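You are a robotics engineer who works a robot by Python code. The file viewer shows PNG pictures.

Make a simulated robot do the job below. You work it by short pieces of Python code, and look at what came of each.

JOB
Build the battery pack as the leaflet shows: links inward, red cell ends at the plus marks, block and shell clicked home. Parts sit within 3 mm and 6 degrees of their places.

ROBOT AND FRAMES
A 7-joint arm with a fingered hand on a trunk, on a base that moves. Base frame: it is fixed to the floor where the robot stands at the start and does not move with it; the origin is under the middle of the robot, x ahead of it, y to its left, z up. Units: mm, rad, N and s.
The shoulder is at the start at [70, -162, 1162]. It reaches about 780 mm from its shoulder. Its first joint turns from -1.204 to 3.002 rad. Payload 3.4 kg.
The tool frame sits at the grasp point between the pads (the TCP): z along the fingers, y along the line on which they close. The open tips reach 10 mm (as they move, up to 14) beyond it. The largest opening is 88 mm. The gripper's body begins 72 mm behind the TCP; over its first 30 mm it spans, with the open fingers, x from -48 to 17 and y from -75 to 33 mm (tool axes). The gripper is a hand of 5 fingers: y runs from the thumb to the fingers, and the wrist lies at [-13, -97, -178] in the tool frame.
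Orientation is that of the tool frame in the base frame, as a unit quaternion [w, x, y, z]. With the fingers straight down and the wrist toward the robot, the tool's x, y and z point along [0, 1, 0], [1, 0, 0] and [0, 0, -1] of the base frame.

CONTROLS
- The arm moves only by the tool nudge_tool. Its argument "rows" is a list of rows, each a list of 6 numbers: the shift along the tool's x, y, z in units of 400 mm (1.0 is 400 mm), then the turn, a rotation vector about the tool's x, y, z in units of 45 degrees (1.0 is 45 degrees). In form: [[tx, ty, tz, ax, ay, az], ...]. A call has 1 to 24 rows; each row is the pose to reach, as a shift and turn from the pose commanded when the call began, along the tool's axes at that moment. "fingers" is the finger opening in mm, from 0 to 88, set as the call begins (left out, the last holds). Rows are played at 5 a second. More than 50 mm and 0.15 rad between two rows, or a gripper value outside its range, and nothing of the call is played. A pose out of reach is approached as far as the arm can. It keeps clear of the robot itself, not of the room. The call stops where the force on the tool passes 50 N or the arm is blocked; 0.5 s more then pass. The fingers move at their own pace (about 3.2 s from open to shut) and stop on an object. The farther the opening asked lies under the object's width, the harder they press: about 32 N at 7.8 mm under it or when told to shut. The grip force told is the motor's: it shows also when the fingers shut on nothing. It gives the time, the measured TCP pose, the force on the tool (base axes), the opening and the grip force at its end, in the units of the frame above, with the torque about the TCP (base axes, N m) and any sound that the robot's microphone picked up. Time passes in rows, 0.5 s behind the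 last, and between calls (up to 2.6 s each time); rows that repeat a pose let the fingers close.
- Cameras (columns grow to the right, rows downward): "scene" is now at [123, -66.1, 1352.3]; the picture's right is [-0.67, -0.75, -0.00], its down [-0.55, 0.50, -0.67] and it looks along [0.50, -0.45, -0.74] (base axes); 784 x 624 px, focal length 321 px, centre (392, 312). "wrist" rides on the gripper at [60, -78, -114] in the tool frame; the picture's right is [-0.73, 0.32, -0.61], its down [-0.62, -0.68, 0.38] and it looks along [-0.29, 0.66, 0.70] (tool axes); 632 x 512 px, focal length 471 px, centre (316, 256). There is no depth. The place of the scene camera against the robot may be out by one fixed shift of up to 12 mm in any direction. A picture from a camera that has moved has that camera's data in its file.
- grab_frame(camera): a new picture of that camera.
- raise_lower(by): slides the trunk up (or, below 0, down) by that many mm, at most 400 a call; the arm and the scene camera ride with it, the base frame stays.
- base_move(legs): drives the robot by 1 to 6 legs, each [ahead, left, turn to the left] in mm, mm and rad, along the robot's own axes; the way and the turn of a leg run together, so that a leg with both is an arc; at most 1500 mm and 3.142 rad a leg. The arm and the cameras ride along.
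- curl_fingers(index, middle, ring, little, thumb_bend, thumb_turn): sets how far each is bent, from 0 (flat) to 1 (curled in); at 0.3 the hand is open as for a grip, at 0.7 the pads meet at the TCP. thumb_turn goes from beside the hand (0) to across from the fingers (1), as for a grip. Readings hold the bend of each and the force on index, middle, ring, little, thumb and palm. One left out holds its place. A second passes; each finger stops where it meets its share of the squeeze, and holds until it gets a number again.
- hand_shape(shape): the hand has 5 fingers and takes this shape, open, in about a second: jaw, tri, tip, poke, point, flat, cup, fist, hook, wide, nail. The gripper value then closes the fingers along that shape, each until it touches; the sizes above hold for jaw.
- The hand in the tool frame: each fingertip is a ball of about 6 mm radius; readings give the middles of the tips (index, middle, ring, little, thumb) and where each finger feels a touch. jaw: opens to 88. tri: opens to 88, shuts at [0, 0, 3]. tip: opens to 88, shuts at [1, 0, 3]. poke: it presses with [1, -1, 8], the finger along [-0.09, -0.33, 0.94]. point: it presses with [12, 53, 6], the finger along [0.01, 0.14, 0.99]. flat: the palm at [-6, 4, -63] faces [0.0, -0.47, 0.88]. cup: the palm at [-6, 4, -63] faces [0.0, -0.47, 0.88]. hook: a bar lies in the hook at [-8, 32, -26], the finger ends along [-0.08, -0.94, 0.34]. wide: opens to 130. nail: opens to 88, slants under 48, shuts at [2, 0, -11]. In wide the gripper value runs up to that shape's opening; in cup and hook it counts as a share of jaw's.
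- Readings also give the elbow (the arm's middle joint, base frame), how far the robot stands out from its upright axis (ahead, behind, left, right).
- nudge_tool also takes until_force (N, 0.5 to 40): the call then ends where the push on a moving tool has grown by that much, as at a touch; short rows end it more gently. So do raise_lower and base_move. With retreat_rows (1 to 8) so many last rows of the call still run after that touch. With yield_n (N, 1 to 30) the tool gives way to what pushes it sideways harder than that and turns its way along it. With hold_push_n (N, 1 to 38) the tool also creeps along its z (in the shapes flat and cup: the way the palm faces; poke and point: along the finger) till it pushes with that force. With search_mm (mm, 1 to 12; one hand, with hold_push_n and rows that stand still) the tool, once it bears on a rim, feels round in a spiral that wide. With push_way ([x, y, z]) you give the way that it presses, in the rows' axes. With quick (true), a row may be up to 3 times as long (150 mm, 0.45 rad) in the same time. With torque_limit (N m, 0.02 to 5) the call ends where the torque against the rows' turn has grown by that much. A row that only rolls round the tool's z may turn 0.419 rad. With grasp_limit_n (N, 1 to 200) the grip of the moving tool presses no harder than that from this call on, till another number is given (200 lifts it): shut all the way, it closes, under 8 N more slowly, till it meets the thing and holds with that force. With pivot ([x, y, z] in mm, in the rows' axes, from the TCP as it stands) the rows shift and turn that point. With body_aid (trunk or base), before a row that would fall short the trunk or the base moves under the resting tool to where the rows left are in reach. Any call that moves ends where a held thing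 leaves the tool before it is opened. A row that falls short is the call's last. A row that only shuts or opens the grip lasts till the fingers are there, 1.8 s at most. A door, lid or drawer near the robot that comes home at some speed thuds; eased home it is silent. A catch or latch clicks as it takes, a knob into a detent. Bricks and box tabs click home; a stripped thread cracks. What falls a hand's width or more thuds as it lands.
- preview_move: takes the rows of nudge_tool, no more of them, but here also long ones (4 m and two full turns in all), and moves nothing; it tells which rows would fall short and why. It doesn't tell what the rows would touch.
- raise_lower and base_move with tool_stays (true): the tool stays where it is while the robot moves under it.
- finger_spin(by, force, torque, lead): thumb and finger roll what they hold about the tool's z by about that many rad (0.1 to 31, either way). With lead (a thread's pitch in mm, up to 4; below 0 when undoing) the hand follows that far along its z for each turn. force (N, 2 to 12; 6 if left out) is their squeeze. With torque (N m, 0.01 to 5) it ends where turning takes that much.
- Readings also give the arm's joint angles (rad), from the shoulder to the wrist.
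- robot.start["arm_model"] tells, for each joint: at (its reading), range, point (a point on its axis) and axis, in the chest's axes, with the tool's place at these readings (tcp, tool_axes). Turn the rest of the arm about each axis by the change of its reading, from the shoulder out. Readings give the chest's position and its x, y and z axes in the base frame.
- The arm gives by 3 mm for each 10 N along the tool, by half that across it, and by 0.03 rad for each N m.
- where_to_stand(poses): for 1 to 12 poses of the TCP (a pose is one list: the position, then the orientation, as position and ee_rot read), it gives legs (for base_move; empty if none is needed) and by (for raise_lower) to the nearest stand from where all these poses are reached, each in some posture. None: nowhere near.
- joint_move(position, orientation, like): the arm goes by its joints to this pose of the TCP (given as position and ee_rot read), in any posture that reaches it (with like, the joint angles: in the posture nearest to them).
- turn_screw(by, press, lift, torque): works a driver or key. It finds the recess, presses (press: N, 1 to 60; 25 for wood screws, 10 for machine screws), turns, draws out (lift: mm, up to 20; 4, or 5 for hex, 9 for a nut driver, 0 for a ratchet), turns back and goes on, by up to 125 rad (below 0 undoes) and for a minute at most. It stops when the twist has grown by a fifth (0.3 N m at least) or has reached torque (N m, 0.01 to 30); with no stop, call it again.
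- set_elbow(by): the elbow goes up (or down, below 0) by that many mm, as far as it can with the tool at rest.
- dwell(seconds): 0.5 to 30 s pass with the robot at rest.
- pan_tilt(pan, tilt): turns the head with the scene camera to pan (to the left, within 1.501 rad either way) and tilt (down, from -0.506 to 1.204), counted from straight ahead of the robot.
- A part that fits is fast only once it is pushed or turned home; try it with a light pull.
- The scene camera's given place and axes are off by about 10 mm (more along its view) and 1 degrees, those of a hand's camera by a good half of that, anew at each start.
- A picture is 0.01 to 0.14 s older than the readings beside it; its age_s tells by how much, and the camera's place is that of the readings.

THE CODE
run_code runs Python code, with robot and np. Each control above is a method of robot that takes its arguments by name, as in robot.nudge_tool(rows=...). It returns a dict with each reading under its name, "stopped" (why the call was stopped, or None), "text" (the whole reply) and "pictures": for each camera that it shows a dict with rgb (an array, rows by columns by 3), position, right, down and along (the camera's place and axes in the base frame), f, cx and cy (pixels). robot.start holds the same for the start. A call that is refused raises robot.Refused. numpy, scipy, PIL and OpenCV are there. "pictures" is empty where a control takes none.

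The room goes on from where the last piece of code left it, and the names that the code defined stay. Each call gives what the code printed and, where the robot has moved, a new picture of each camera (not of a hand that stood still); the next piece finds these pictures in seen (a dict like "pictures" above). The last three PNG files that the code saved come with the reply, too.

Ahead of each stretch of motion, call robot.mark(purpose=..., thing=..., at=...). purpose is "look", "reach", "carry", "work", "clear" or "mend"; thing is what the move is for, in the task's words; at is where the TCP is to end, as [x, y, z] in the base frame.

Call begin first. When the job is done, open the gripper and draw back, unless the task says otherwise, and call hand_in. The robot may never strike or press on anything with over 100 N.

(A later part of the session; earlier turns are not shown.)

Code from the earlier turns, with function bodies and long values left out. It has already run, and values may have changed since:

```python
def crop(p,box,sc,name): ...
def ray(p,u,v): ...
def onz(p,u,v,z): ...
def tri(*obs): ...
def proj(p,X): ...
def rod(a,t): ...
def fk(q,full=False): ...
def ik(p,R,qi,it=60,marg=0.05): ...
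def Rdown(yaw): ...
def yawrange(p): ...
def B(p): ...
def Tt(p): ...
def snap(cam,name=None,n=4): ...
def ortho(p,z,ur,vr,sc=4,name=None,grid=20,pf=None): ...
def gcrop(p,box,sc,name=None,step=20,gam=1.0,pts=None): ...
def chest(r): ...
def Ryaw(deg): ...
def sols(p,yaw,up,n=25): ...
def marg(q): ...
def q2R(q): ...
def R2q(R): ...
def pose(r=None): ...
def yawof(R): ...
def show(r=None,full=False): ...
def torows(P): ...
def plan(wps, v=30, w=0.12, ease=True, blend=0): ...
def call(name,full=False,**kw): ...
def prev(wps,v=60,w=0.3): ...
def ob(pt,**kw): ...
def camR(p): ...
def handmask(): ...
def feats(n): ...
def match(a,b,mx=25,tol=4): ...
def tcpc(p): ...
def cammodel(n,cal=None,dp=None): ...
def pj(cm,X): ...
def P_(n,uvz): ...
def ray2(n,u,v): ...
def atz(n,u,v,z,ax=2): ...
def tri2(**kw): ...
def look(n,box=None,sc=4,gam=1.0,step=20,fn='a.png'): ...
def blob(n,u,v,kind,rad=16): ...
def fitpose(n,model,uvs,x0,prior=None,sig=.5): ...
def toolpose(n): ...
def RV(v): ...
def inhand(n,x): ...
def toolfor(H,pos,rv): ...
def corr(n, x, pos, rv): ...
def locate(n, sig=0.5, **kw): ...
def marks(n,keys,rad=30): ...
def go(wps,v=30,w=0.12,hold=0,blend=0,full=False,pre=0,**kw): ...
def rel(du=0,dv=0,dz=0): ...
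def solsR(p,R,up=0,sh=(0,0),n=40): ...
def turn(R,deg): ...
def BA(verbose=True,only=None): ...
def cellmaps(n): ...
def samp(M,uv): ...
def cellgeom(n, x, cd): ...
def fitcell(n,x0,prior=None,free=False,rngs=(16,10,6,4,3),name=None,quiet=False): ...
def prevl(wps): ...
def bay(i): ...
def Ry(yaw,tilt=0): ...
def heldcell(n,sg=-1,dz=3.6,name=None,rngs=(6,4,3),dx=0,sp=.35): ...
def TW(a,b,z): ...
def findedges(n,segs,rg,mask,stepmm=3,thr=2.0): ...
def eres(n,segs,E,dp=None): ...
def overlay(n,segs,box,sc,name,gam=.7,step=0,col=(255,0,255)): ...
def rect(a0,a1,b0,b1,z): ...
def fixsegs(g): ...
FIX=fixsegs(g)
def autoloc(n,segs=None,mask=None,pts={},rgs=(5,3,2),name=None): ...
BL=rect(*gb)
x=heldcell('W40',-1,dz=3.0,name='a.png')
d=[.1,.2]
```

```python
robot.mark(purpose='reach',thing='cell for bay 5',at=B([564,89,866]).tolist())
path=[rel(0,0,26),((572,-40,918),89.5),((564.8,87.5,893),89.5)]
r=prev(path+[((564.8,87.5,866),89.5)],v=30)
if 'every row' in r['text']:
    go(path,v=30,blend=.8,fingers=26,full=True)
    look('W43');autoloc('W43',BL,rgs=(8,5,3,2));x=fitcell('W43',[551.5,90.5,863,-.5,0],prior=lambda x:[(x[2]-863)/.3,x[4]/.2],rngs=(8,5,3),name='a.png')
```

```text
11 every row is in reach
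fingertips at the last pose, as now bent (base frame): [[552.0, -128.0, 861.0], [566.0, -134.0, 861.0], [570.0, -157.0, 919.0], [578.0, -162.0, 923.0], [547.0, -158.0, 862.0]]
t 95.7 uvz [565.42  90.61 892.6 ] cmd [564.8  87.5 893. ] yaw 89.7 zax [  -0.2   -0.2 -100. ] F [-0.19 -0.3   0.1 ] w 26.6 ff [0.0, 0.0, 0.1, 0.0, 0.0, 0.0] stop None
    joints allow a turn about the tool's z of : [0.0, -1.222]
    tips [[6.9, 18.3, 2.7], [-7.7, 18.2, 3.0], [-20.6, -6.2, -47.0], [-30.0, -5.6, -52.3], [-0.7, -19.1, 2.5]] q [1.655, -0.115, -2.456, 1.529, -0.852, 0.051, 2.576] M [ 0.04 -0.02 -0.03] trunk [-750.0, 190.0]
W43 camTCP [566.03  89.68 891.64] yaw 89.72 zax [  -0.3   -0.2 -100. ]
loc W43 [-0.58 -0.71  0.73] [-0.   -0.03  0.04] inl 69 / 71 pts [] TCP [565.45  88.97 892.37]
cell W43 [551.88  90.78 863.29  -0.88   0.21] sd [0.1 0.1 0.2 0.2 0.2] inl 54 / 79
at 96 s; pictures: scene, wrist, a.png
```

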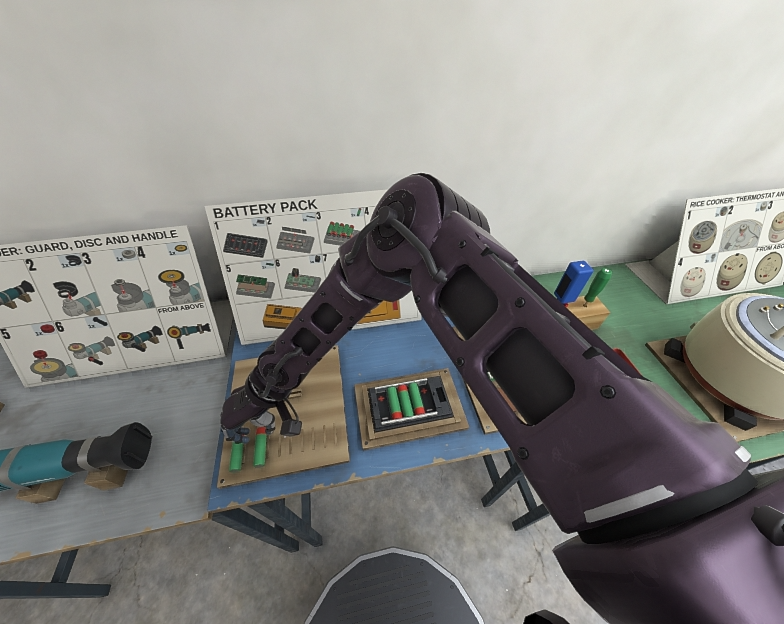

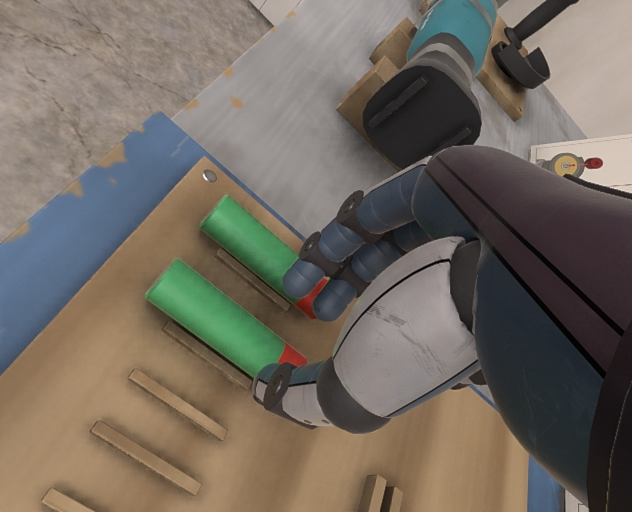

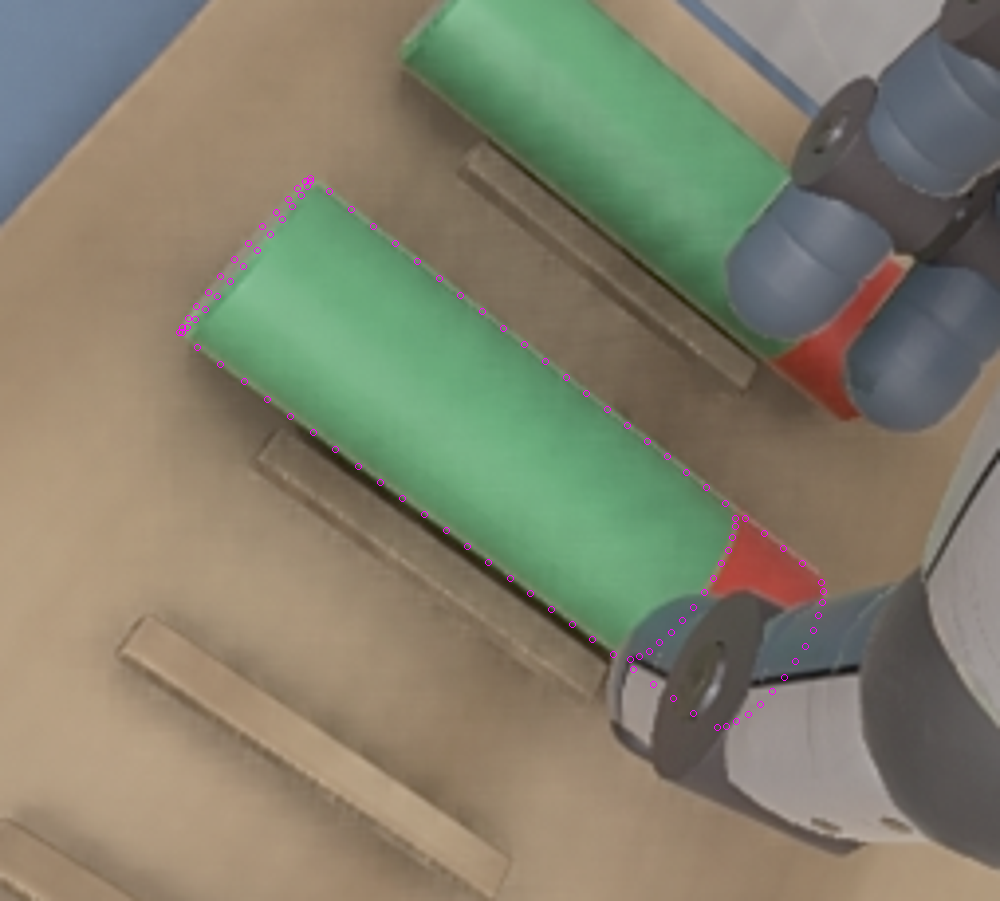

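```python
go([rel(-1.3,-.4,-26)],v=12)
go([rel(0,1.6,0)],v=.8,fingers=0,grasp_limit_n=14,hold=3,full=True)
look('W44');heldcell('W44',-1,dz=3.3,dx=12.3)
robot.mark(purpose='carry',thing='cell for bay 5',at=B([*(bay(5)+[12,0]),885]).tolist())
go([rel(0,0,30)],v=12,full=True)
look('W45');heldcell('W45',-1,dz=3.3,dx=12.3,name='a.png',rngs=(8,5,3))
```

```text
t 96.7 uvz [562.59  88.6  865.2 ] cmd [563.5  87.1 867. ] yaw 89.7 zax [  -0.2   -0.2 -100. ] F [ 0.02 -0.54 -0.5 ] w 26.6 ff [0.1, 0.3, 0.0, 0.0, 0.1, 0.0] stop None
    joints allow a turn about the tool's z of : [0.0, -1.222]
t 99.3 uvz [562.22  90.18 864.3 ] cmd [563.5  88.7 867. ] yaw 89.7 zax [   0.    -0.2 -100. ] F [-0.24  0.55  1.9 ] w 14.4 ff [6.0, 7.7, 0.0, 0.1, 12.6, 0.1] stop None
    mean force : [-0.04, -0.24, 0.83]
    touch : [[6.8, 10.5, 3.7], [-8.0, 9.9, 3.7], None, None, [-0.3, -8.6, 2.7]]
    joints allow a turn about the tool's z of : [0.0, -1.222]
    tips [[7.7, 13.6, 2.6], [-7.8, 13.5, 2.3], [-21.2, -4.7, -54.1], [-31.7, -4.9, -58.7], [-0.1, -12.5, 1.1]] q [1.58, -0.129, -2.477, 1.471, -0.855, 0.033, 2.545] M [ 0.01 -0.05 -0.03] trunk [-750.0, 190.0]
W44 camTCP [562.8   89.24 866.3 ] yaw 89.74 zax [  -0.1   -0.2 -100. ]
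cell W44 [551.63  90.12 863.2   -2.12   0.69] sd [0.1 0.1 0.2 0.3 0.4] inl 42 / 65
   in hand [11.17  0.84  3.1 ] -1.9 0.7
t 100.6 uvz [562.31  90.23 894.4 ] cmd [563.5  88.7 897. ] yaw 89.7 zax [   0.    -0.2 -100. ] F [ 0.41  0.07 -0.8 ] w 13.8 ff [5.7, 6.5, 0.0, 0.1, 11.8, 0.0] stop None
    touch : [[7.7, 9.1, 3.1], [-8.1, 10.5, 4.3], None, None, [0.0, -8.2, 2.8]]
    joints allow a turn about the tool's z of : [0.0, -1.396]
    tips [[7.1, 13.3, 2.9], [-7.8, 13.5, 2.3], [-20.9, -4.4, -55.0], [-30.8, -4.8, -58.7], [-0.1, -12.5, 1.1]] q [1.676, -0.126, -2.468, 1.55, -0.815, 0.033, 2.559] M [-0.    0.01  0.  ] trunk [-750.0, 190.0]
W45 camTCP [563.19  90.2  896.36] yaw 89.74 zax [  -0.1   -0.2 -100. ]
cell W45 [552.12  90.85 893.14  -1.34   0.47] sd [0.1 0.1 0.1 0.3 0.3] inl 33 / 48
   in hand [11.07  0.61  3.24] -1.1 0.5
at 101 s; pictures: scene, wrist, a.png
```

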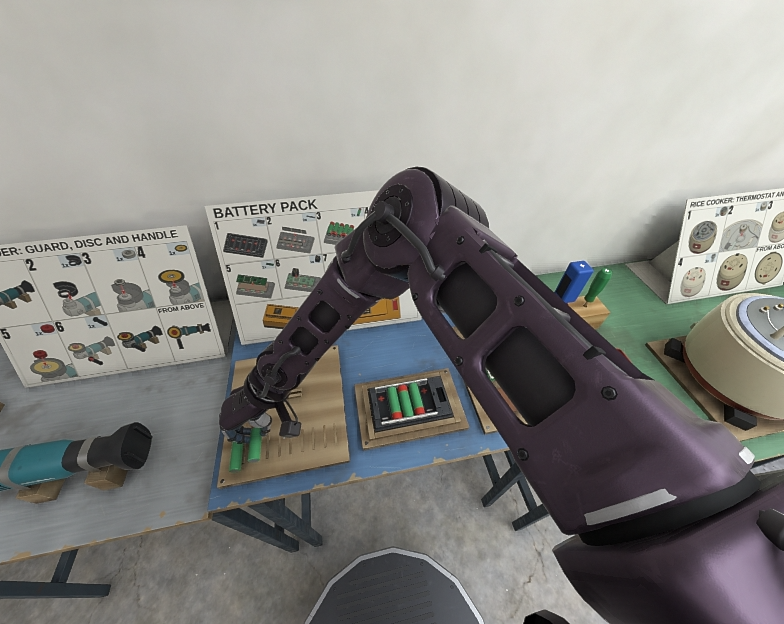

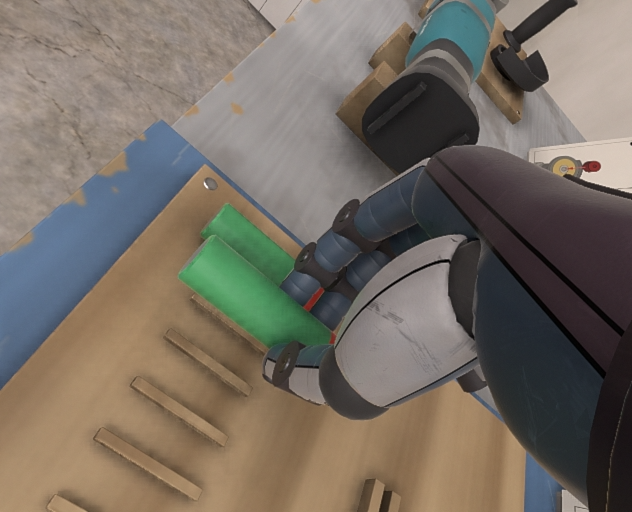

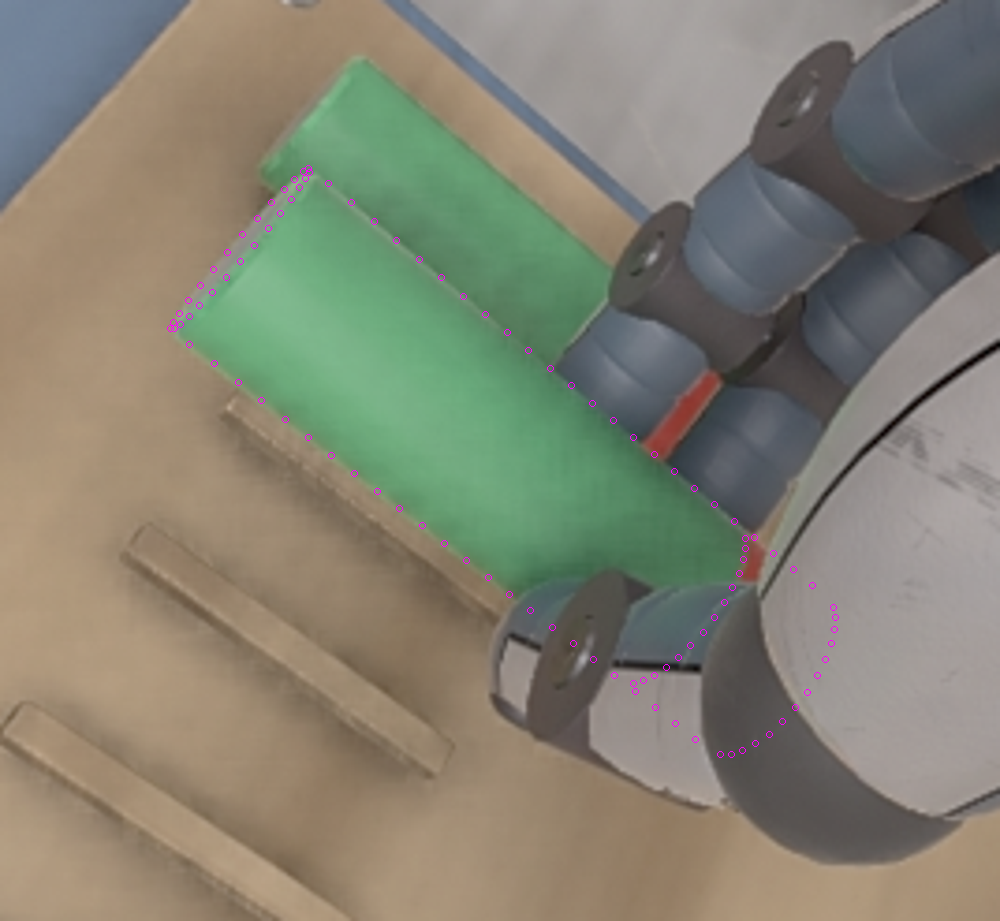

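```python
Rc=Ry(90.4,6)
go([((570,40,920),89.6),((590,-185,920),Rc),((*(bay(5)+[12.3,-1.3]),900),Rc)],v=28,blend=.8,full=True)
look('W46');autoloc('W46',FIX+BL,name='b.png');x=heldcell('W46',-1,dz=3.3,dx=11.3,name='a.png')
```

```text
t 103.6 uvz [ 592.12 -218.24  898.9 ] cmd [ 592.21 -220.1   900.  ] yaw 90.4 zax [ -0.4 -10.5 -99.4] F [ 0.66 -0.26 -0.7 ] w 13.8 ff [5.2, 7.1, 0.0, 0.0, 12.0, 0.0] stop None
    touch : [[7.5, 9.9, 3.3], [-7.4, 10.1, 2.7], None, None, [-0.1, -8.5, 3.0]]
    joints allow a turn about the tool's z of : [0.175, -5.585]
    tips [[7.1, 13.3, 2.9], [-6.5, 12.9, 3.4], [-21.0, -3.2, -55.6], [-30.8, -4.8, -58.7], [-0.1, -12.5, 1.1]] q [1.548, 0.853, -2.185, 1.733, -1.114, 0.592, 2.059] M [0.01 0.   0.02] trunk [-750.0, 190.0]
W46 camTCP [ 594.02 -217.47  900.13] yaw 90.67 zax [ -0.1 -10.4 -99.5]
loc W46 [-0.73 -0.69 -0.03] [-0.14 -0.05  0.  ] inl 312 / 335 pts [] TCP [ 593.29 -218.15  900.1 ]
cell W46 [ 581.76 -218.98  896.98    0.84    0.38] sd [0.1 0.1 0.2 0.3 0.4] inl 28 / 57
   in hand [11.54 -0.36  3.19] 0.2 0.5
at 104 s; pictures: scene, wrist, b.png, a.png
```

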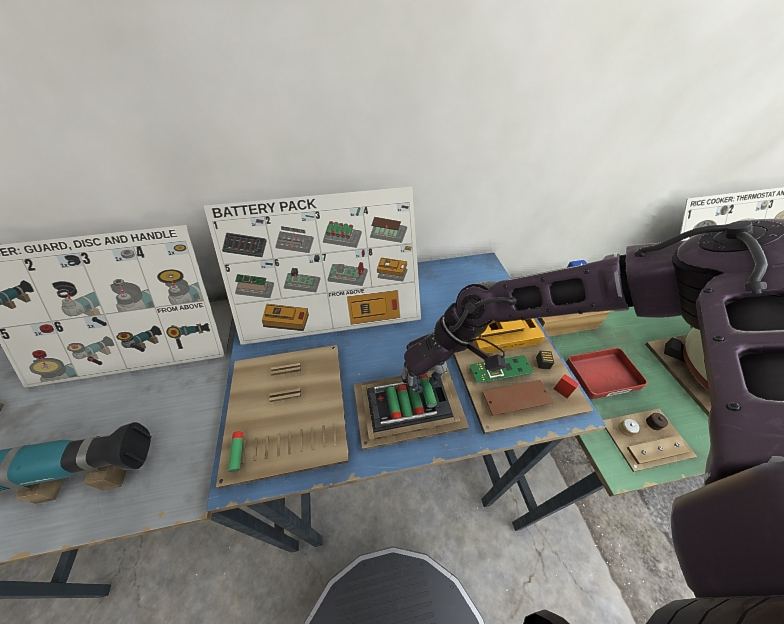

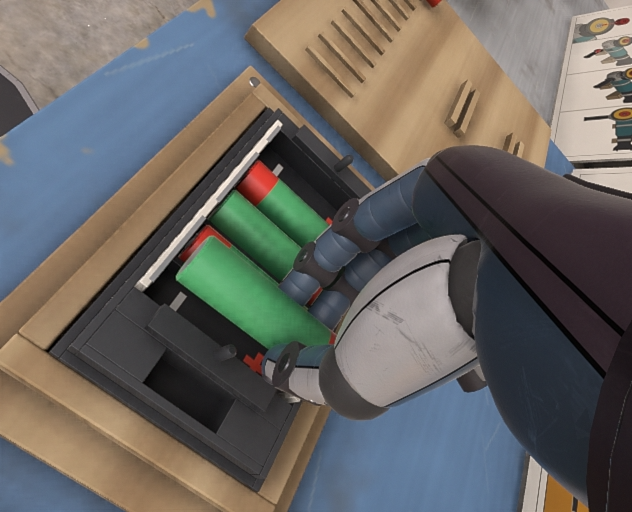

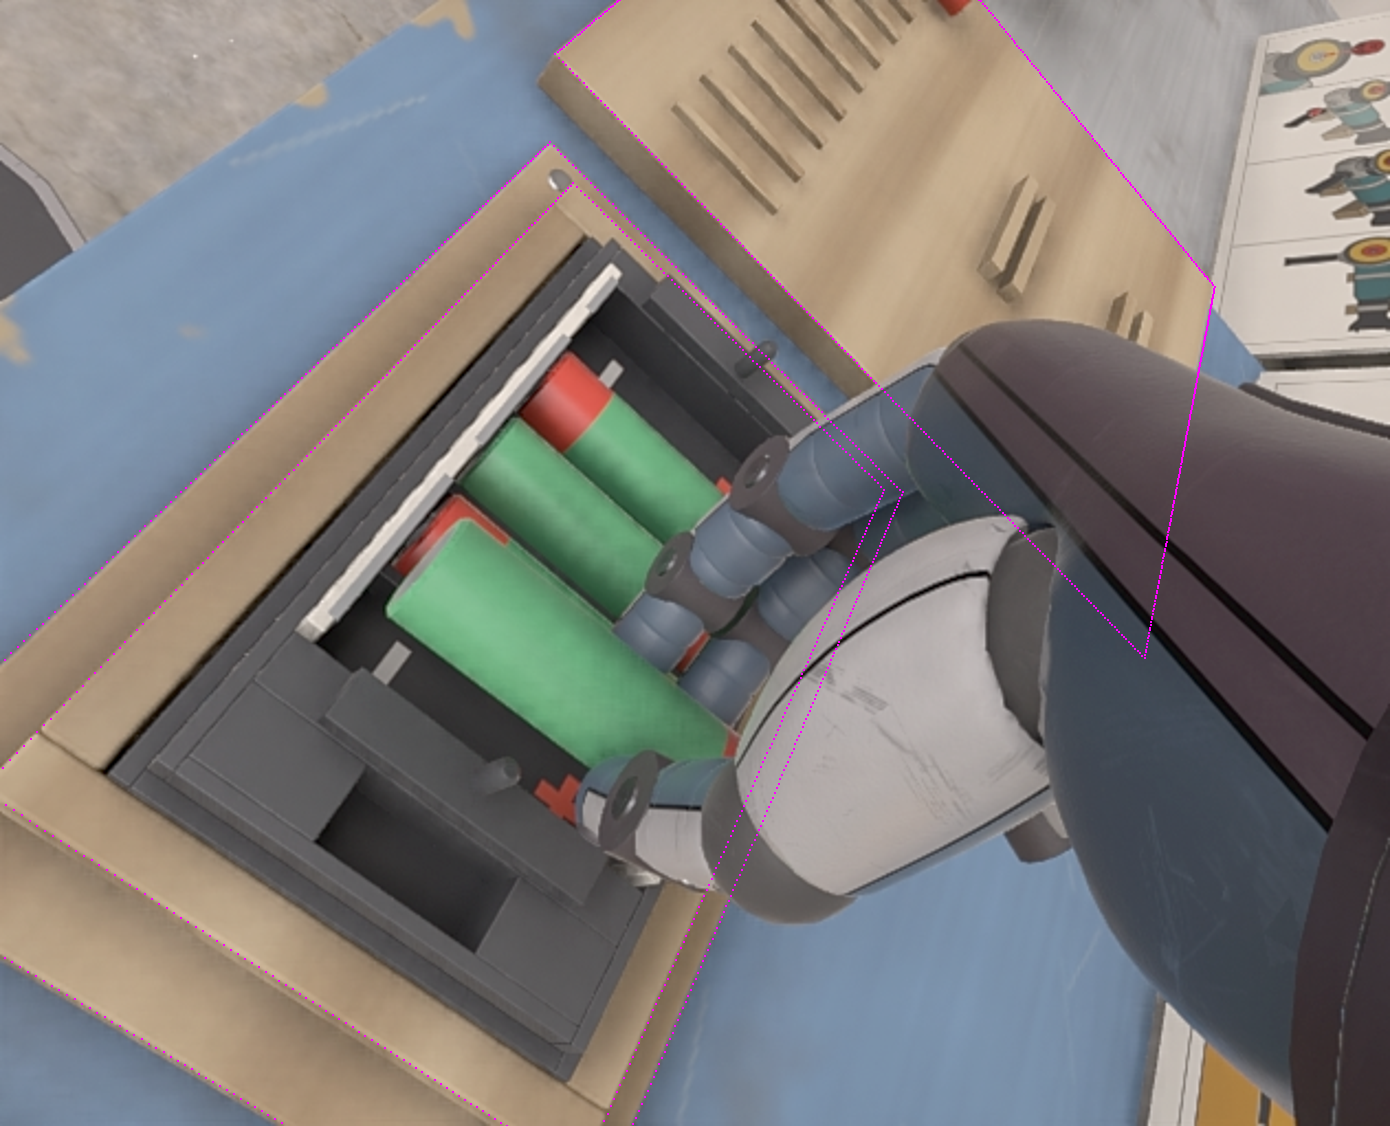

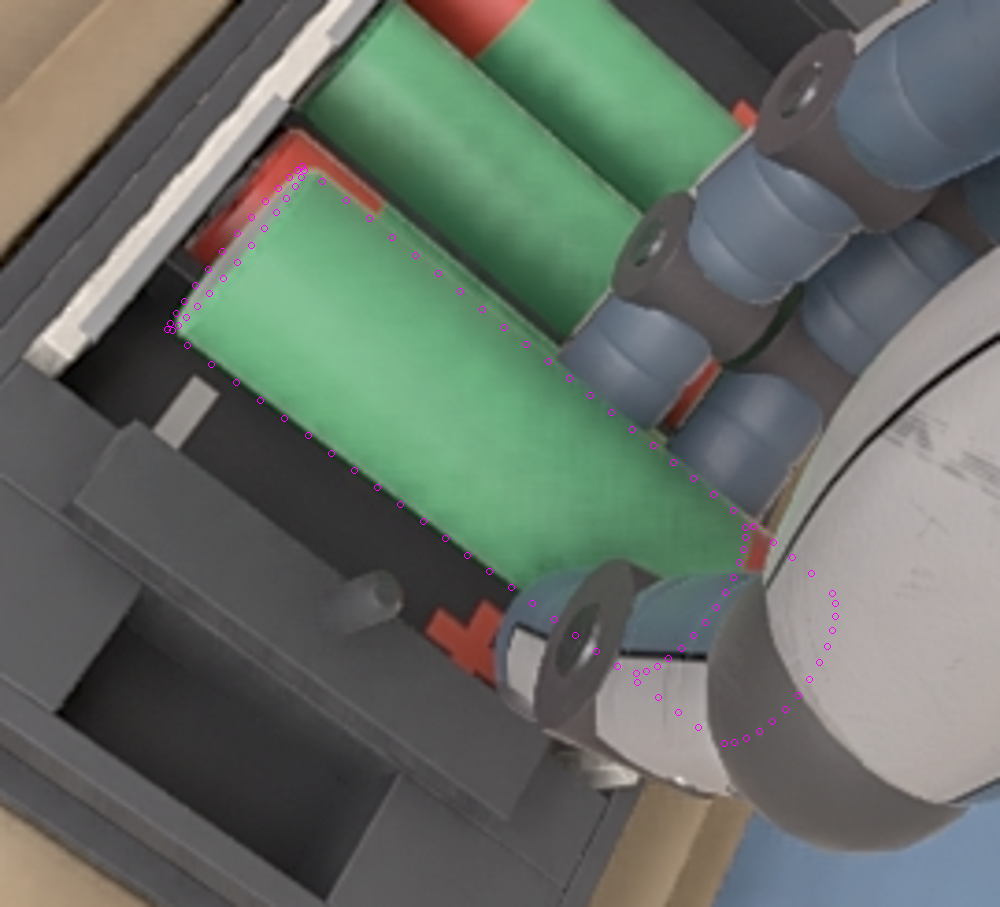

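```python
d=[-2.4,-.4]
go([rel(*d,888-x[2]),rel(*d,880.5-x[2])],v=3.2,until_force=2.5,full=True)
look('W47',(60,150,440,490),3.5,gam=.65)
autoloc('W47',FIX+BL);p,R=toolpose('W47');print(p+R@[11.1,.6,3.24])
```

```text
t 105.2 uvz [ 589.35 -218.15  883.3 ] cmd [ 589.81 -220.5   883.52] yaw 90.4 zax [ -0.6 -10.5 -99.4] F [-0.21 -0.53  0.9 ] w 13.9 ff [5.5, 7.3, 0.1, 0.0, 12.4, 0.1] stop None
    touch : [[8.0, 9.4, 3.1], [-6.9, 9.9, 2.2], None, None, [0.2, -8.8, 3.0]]
    joints allow a turn about the tool's z of : [0.175, -4.712]
    tips [[7.1, 13.3, 2.9], [-6.5, 12.9, 3.4], [-21.0, -3.2, -55.6], [-30.8, -4.8, -58.7], [-0.1, -12.5, 1.1]] q [1.504, 0.843, -2.187, 1.71, -1.121, 0.562, 2.04] M [0.02 0.03 0.  ] trunk [-750.0, 190.0]
W47 camTCP [ 589.22 -219.09  883.93] yaw 90.50 zax [ -0.3 -10.6 -99.4]
loc W47 [ 0.28  0.55 -0.42] [-0.12 -0.06  0.2 ] inl 290 / 314 pts [] TCP [ 589.5  -218.54  883.51]
[ 578.38 -218.43  880.26]
at 105 s; pictures: scene, wrist, a.png
```

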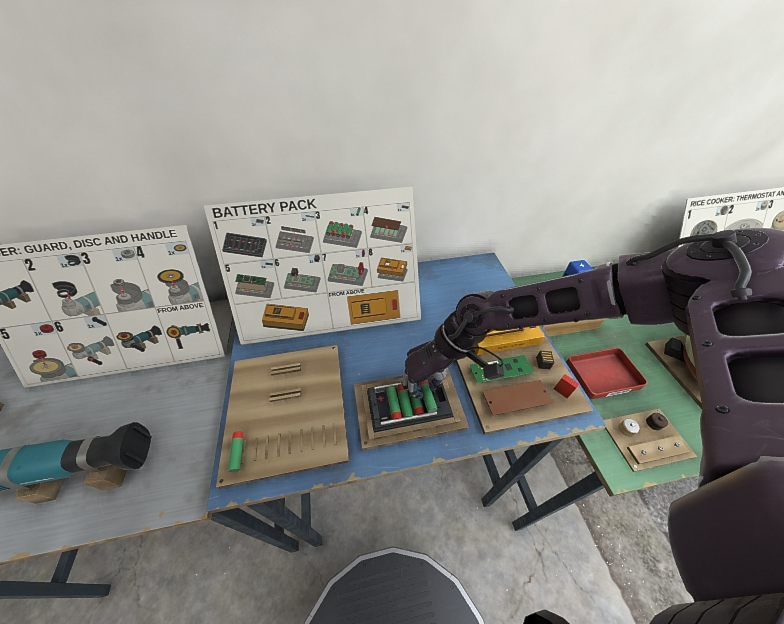

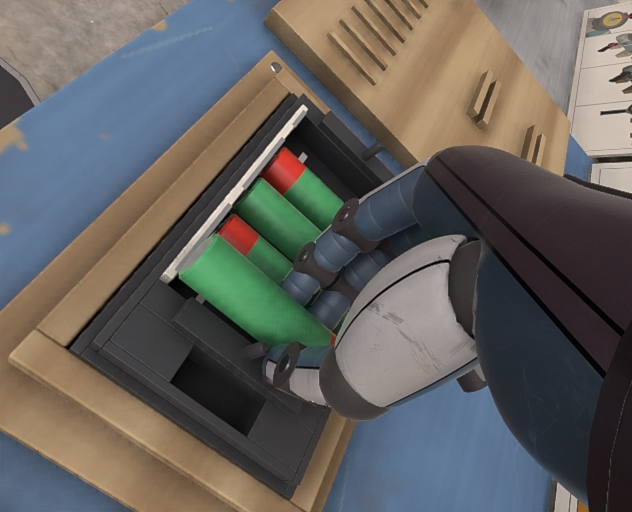

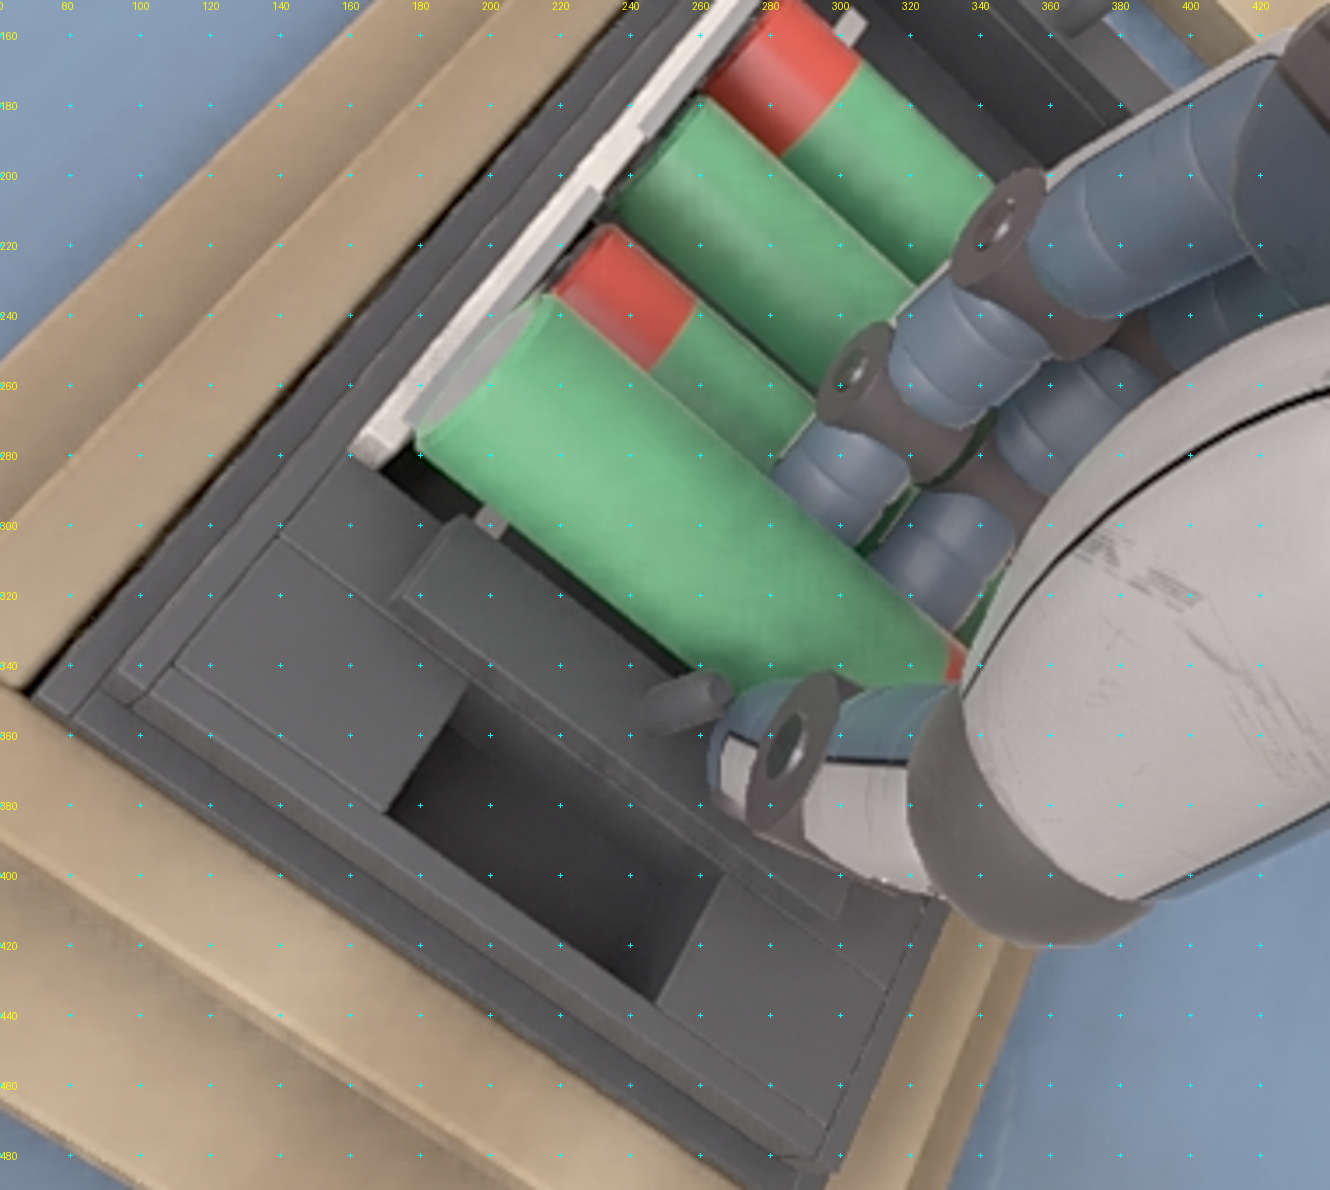

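```python
go([rel(1.0,0,-.5)])
robot.mark(purpose='clear',thing='cell in bay 5',at=B([591,-220,910]).tolist())
go([rel(0,0,1.8)],fingers=22)
look('W48',(60,120,440,460),3.3,gam=.65)
```

```text
t 105.9 uvz [ 589.87 -219.34  882.7 ] cmd [ 590.81 -220.5   883.02] yaw 90.4 zax [ -0.4 -10.7 -99.4] F [ 0.38 -1.36  0.5 ] w 13.9 ff [5.2, 7.1, 0.1, 0.0, 13.2, 0.1] stop None
    touch : [[6.9, 8.9, 3.6], [-7.1, 10.0, 3.2], None, None, [0.2, -9.0, 4.7]]
    joints allow a turn about the tool's z of : [0.175, -4.712]
t 106.7 uvz [ 588.89 -219.11  883.7 ] cmd [ 590.81 -220.5   884.82] yaw 90.4 zax [ -0.6 -10.7 -99.4] F [-0.14 -0.17 -0.2 ] w 21.5 ff [0.1, 0.0, 0.0, 0.0, 0.0, 0.1] stop None
    joints allow a turn about the tool's z of : [0.175, -4.712]
W48 camTCP [ 590.4  -219.88  883.96] yaw 90.62 zax [ -0.2 -10.5 -99.5]
at 107 s; pictures: scene, wrist, a.png
```

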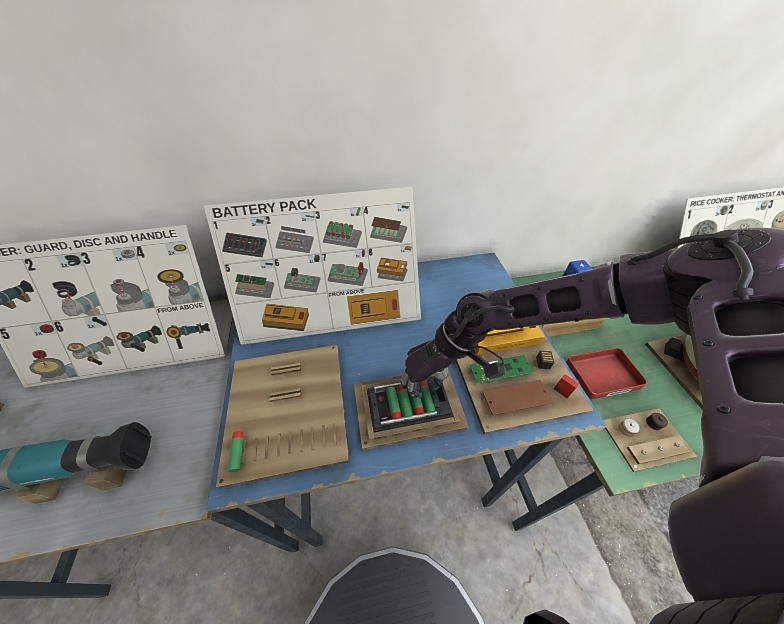

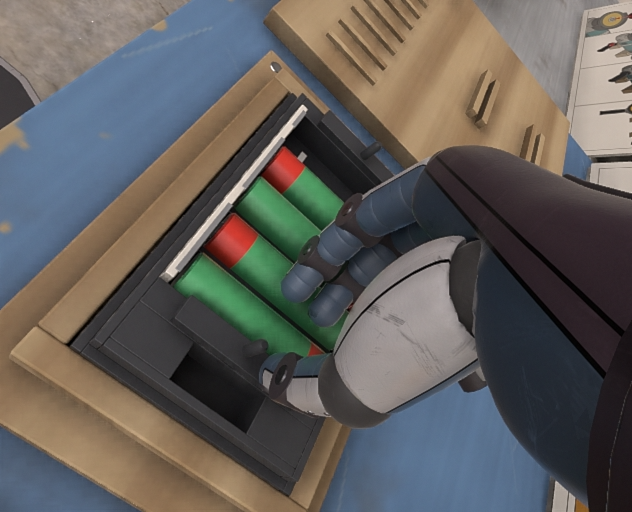

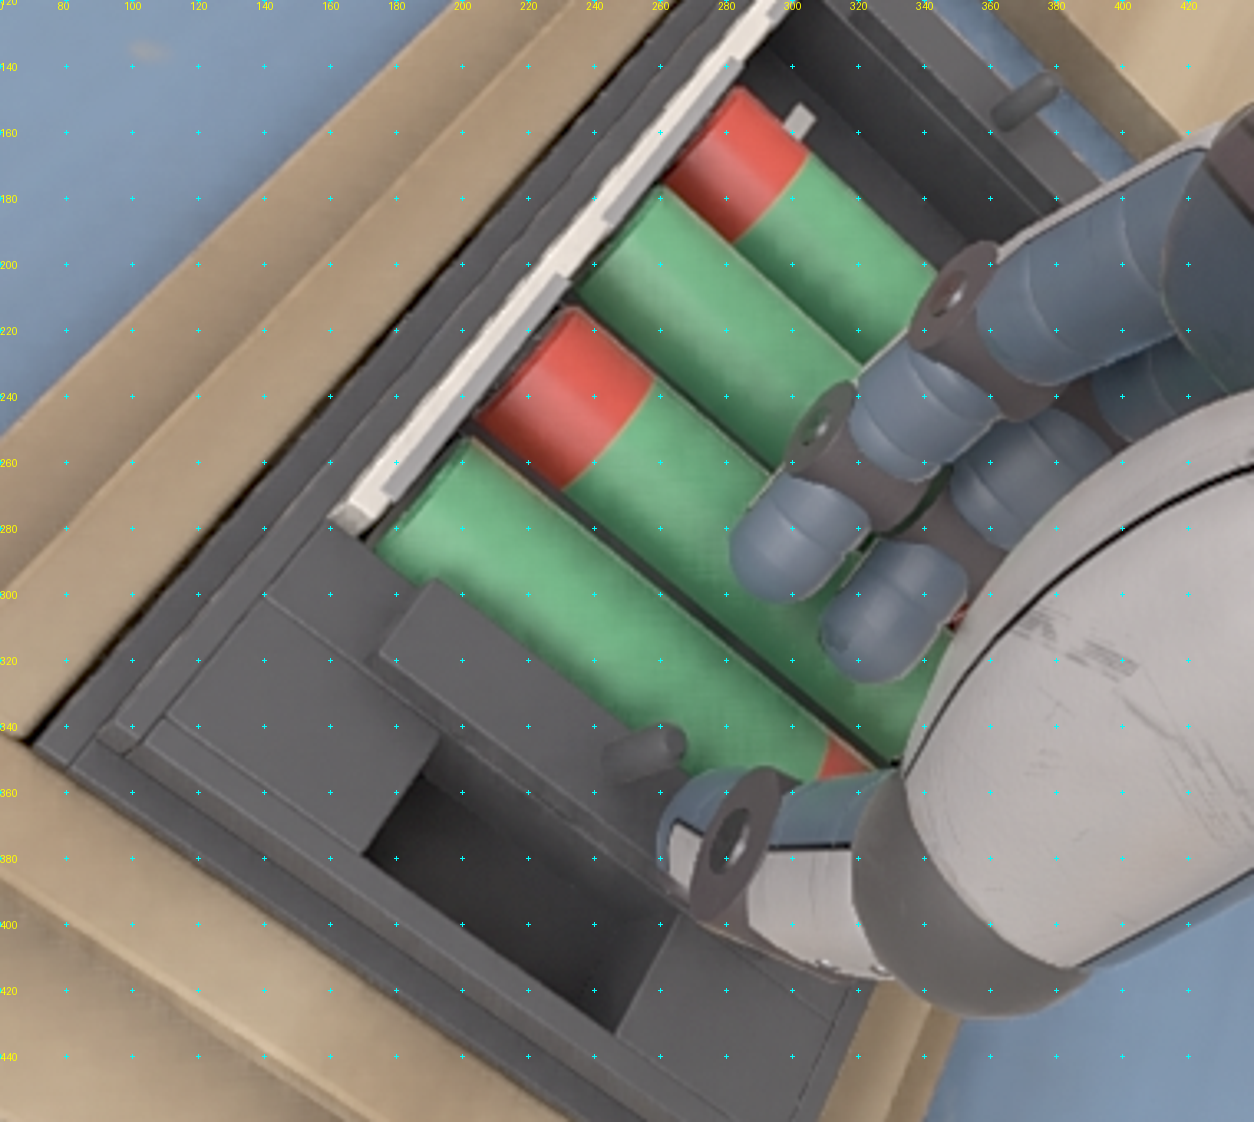

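```python
gp=tri2(W18=(383,108),W43=(420,108));print('grinder',gp)
robot.mark(purpose='reach',thing='cell for bay 1',at=B([569,130,866]).tolist())
path=[rel(0,0,26),((575,0,918),89.5),((569.8,129.3,893),89.5)]
r=prev(path+[((569.8,129.3,866),89.5)],v=30)
if 'every row' in r['text'] and gp[0][1]>215:
    go(path,v=32,blend=.8,fingers=27,full=True)
    look('W49');autoloc('W49',BL,rgs=(8,5,3,2));x=fitcell('W49',[552,130.6,863,-.5,0],prior=lambda x:[(x[2]-863)/.3,x[4]/.2],rngs=(8,5,3),name='a.png')
```

```text
grinder (array([597.49, 341.96, 860.84]), {'W18': [-0.9, 0.2], 'W43': [0.6, -0.1]})
14 every row is in reach
fingertips at the last pose, as now bent (base frame): [[574.0, -90.0, 861.0], [587.0, -96.0, 861.0], [591.0, -120.0, 919.0], [600.0, -125.0, 923.0], [568.0, -124.0, 862.0]]
t 109.9 uvz [568.88 129.7  889.8 ] cmd [569.8 129.3 893. ] yaw 89.7 zax [   0.1   -0.4 -100. ] F [ 1.12 -0.06  0.7 ] w 28.4 ff [0.0, 0.0, 0.0, 0.0, 0.0, 0.0] stop None
    joints allow a turn about the tool's z of : [0.0, 0.0]
    tips [[7.0, 19.1, 3.1], [-7.0, 19.8, 2.5], [-21.8, -6.3, -47.6], [-30.5, -7.8, -51.5], [-0.4, -19.4, 1.5]] q [1.478, -0.087, -2.182, 1.393, -1.461, 0.323, 3.005] M [-0.03  0.03 -0.01] trunk [-750.0, 190.0]
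W49 camTCP [570.11 128.78 890.83] yaw 89.69 zax [   0.1   -0.4 -100. ]
loc W49 [-1.09  0.94  0.6 ] [ 0.   -0.04  0.08] inl 65 / 65 pts [] TCP [569.02 129.71 891.43]
cell W49 [552.   130.53 863.05  -0.53   0.25] sd [0.1 0.1 0.2 0.2 0.2] inl 64 / 84
at 110 s; pictures: scene, wrist, a.png
```

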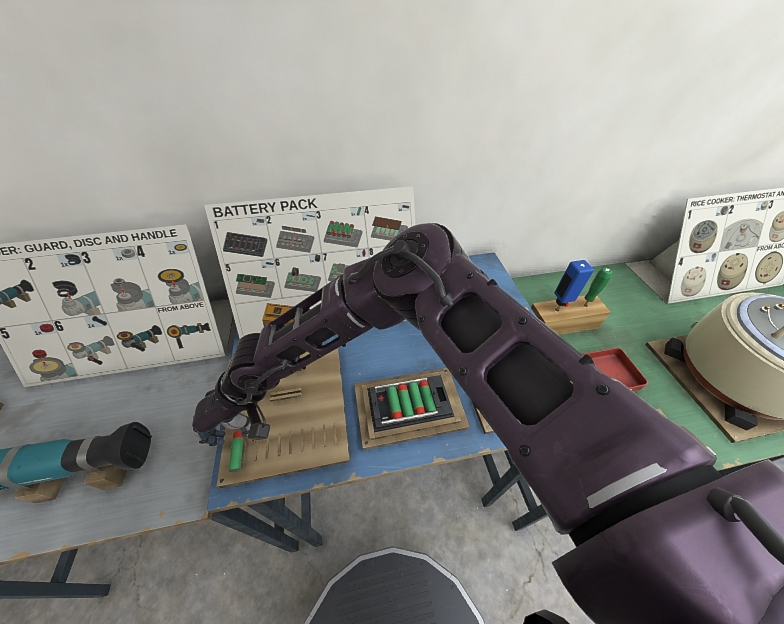

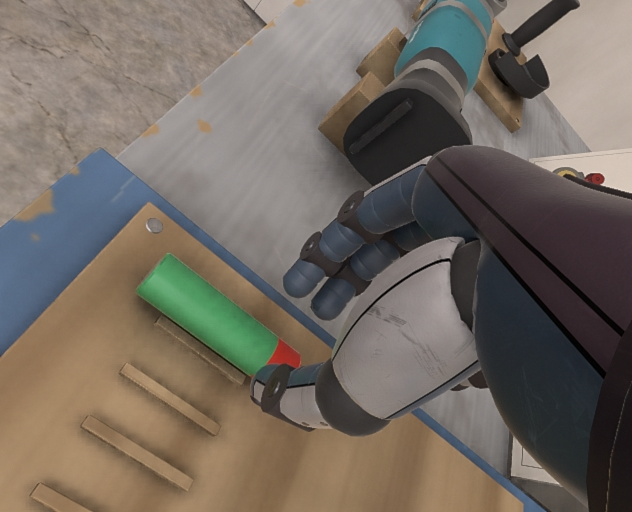

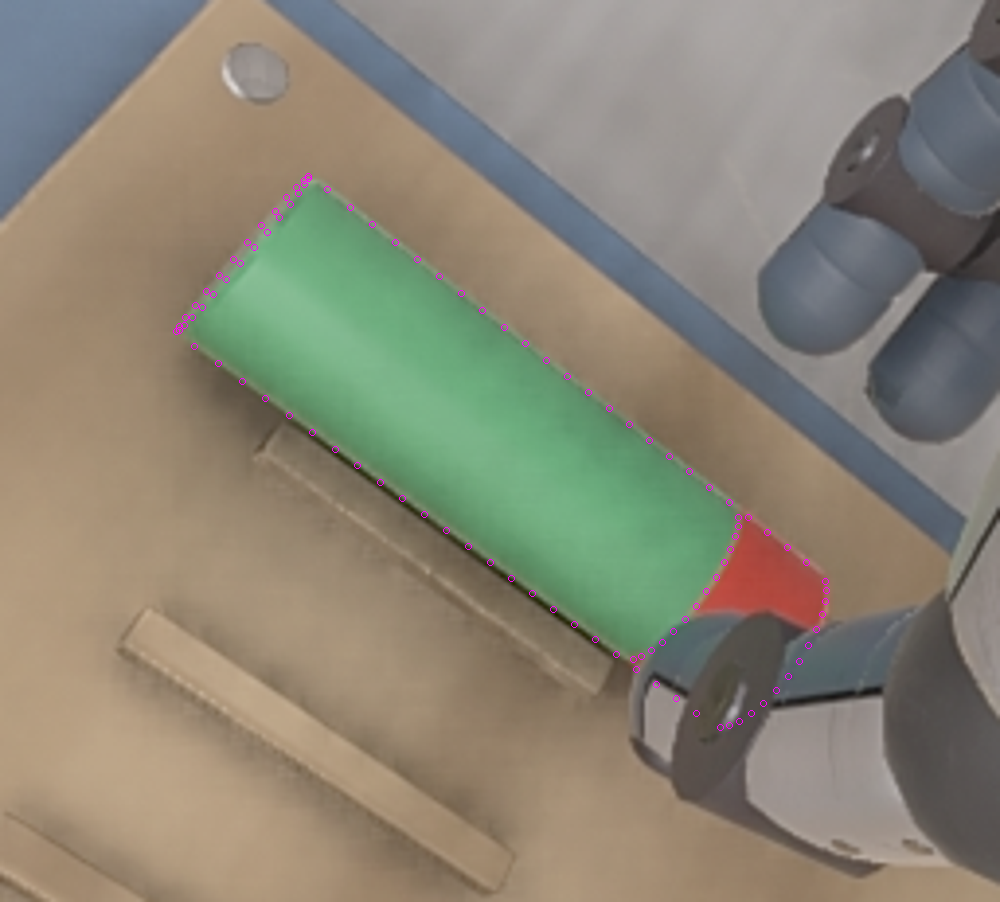

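```python
go([rel(0.3,.6,-25)],v=12)
go([rel()],fingers=0,grasp_limit_n=16,hold=2,full=True)
look('W50');heldcell('W50',-1,dz=3.3,dx=17)
robot.mark(purpose='carry',thing='cell for bay 1',at=B([*(bay(1)+[17,0]),885]).tolist())
go([rel(0,0,30)],v=12,full=True)
look('W51');heldcell('W51',-1,dz=3.3,dx=17,name='a.png',rngs=(8,5,3))
```

```text
t 111.2 uvz [568.25 132.38 866.9 ] cmd [570.1 129.9 868. ] yaw 89.7 zax [   0.1   -0.4 -100. ] F [-0.39 -0.61  0.4 ] w 28.4 ff [0.0, 0.0, 0.0, 0.1, 0.1, 0.0] stop None
    joints allow a turn about the tool's z of : [0.0, 0.0]
t 113.0 uvz [568.24 132.92 866.9 ] cmd [570.1 129.9 868. ] yaw 89.7 zax [   0.1   -0.4 -100. ] F [1.24 0.65 1.2 ] w 12.8 ff [7.6, 7.7, 0.0, 0.1, 14.1, 0.1] stop None
    mean force : [0.4, 0.85, 0.41]
    touch : [[7.4, 8.7, 4.2], [-6.7, 8.1, 4.0], None, None, [-0.1, -9.8, 2.6]]
    joints allow a turn about the tool's z of : [0.0, 0.0]
    tips [[8.0, 11.1, 2.6], [-7.6, 10.8, 3.5], [-20.6, -6.0, -52.0], [-29.1, -5.6, -56.9], [-0.6, -12.3, 1.5]] q [1.339, -0.059, -2.08, 1.318, -1.567, 0.403, 2.957] M [-0.04 -0.01 -0.01] trunk [-750.0, 190.0]
W50 camTCP [569.75 130.48 866.08] yaw 89.57 zax [   0.2   -0.3 -100. ]
cell W50 [552.13 128.48 862.67  -0.79   0.64] sd [0.1 0.1 0.1 0.2 0.3] inl 57 / 73
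   in hand [17.6  -2.12  3.39] -0.4 0.5
t 114.2 uvz [569.16 130.81 894.7 ] cmd [570.1 129.9 898. ] yaw 89.7 zax [   0.1   -0.4 -100. ] F [-0.71 -0.86  0.1 ] w 12.3 ff [6.9, 7.5, 0.0, 0.0, 14.4, 0.0] stop None
    touch : [[8.4, 7.8, 4.2], [-7.3, 8.3, 4.5], None, None, [-0.4, -9.8, 2.9]]
    joints allow a turn about the tool's z of : [0.0, 0.0]
    tips [[8.0, 11.1, 2.6], [-7.6, 10.8, 3.5], [-21.2, -4.0, -54.2], [-31.1, -5.1, -57.9], [-0.4, -14.1, 2.2]] q [1.33, 0.0, -1.936, 1.401, -1.681, 0.541, 3.012] M [ 0.04 -0.02 -0.03] trunk [-750.0, 190.0]
W51 camTCP [569.88 130.68 895.38] yaw 89.63 zax [   0.2   -0.4 -100. ]
cell W51 [552.17 128.06 891.83   0.28   1.04] sd [0.1 0.1 0.1 0.2 0.3] inl 53 / 73
   in hand [17.7  -2.71  3.53] 0.6 0.9
at 114 s; pictures: scene, wrist, a.png
```

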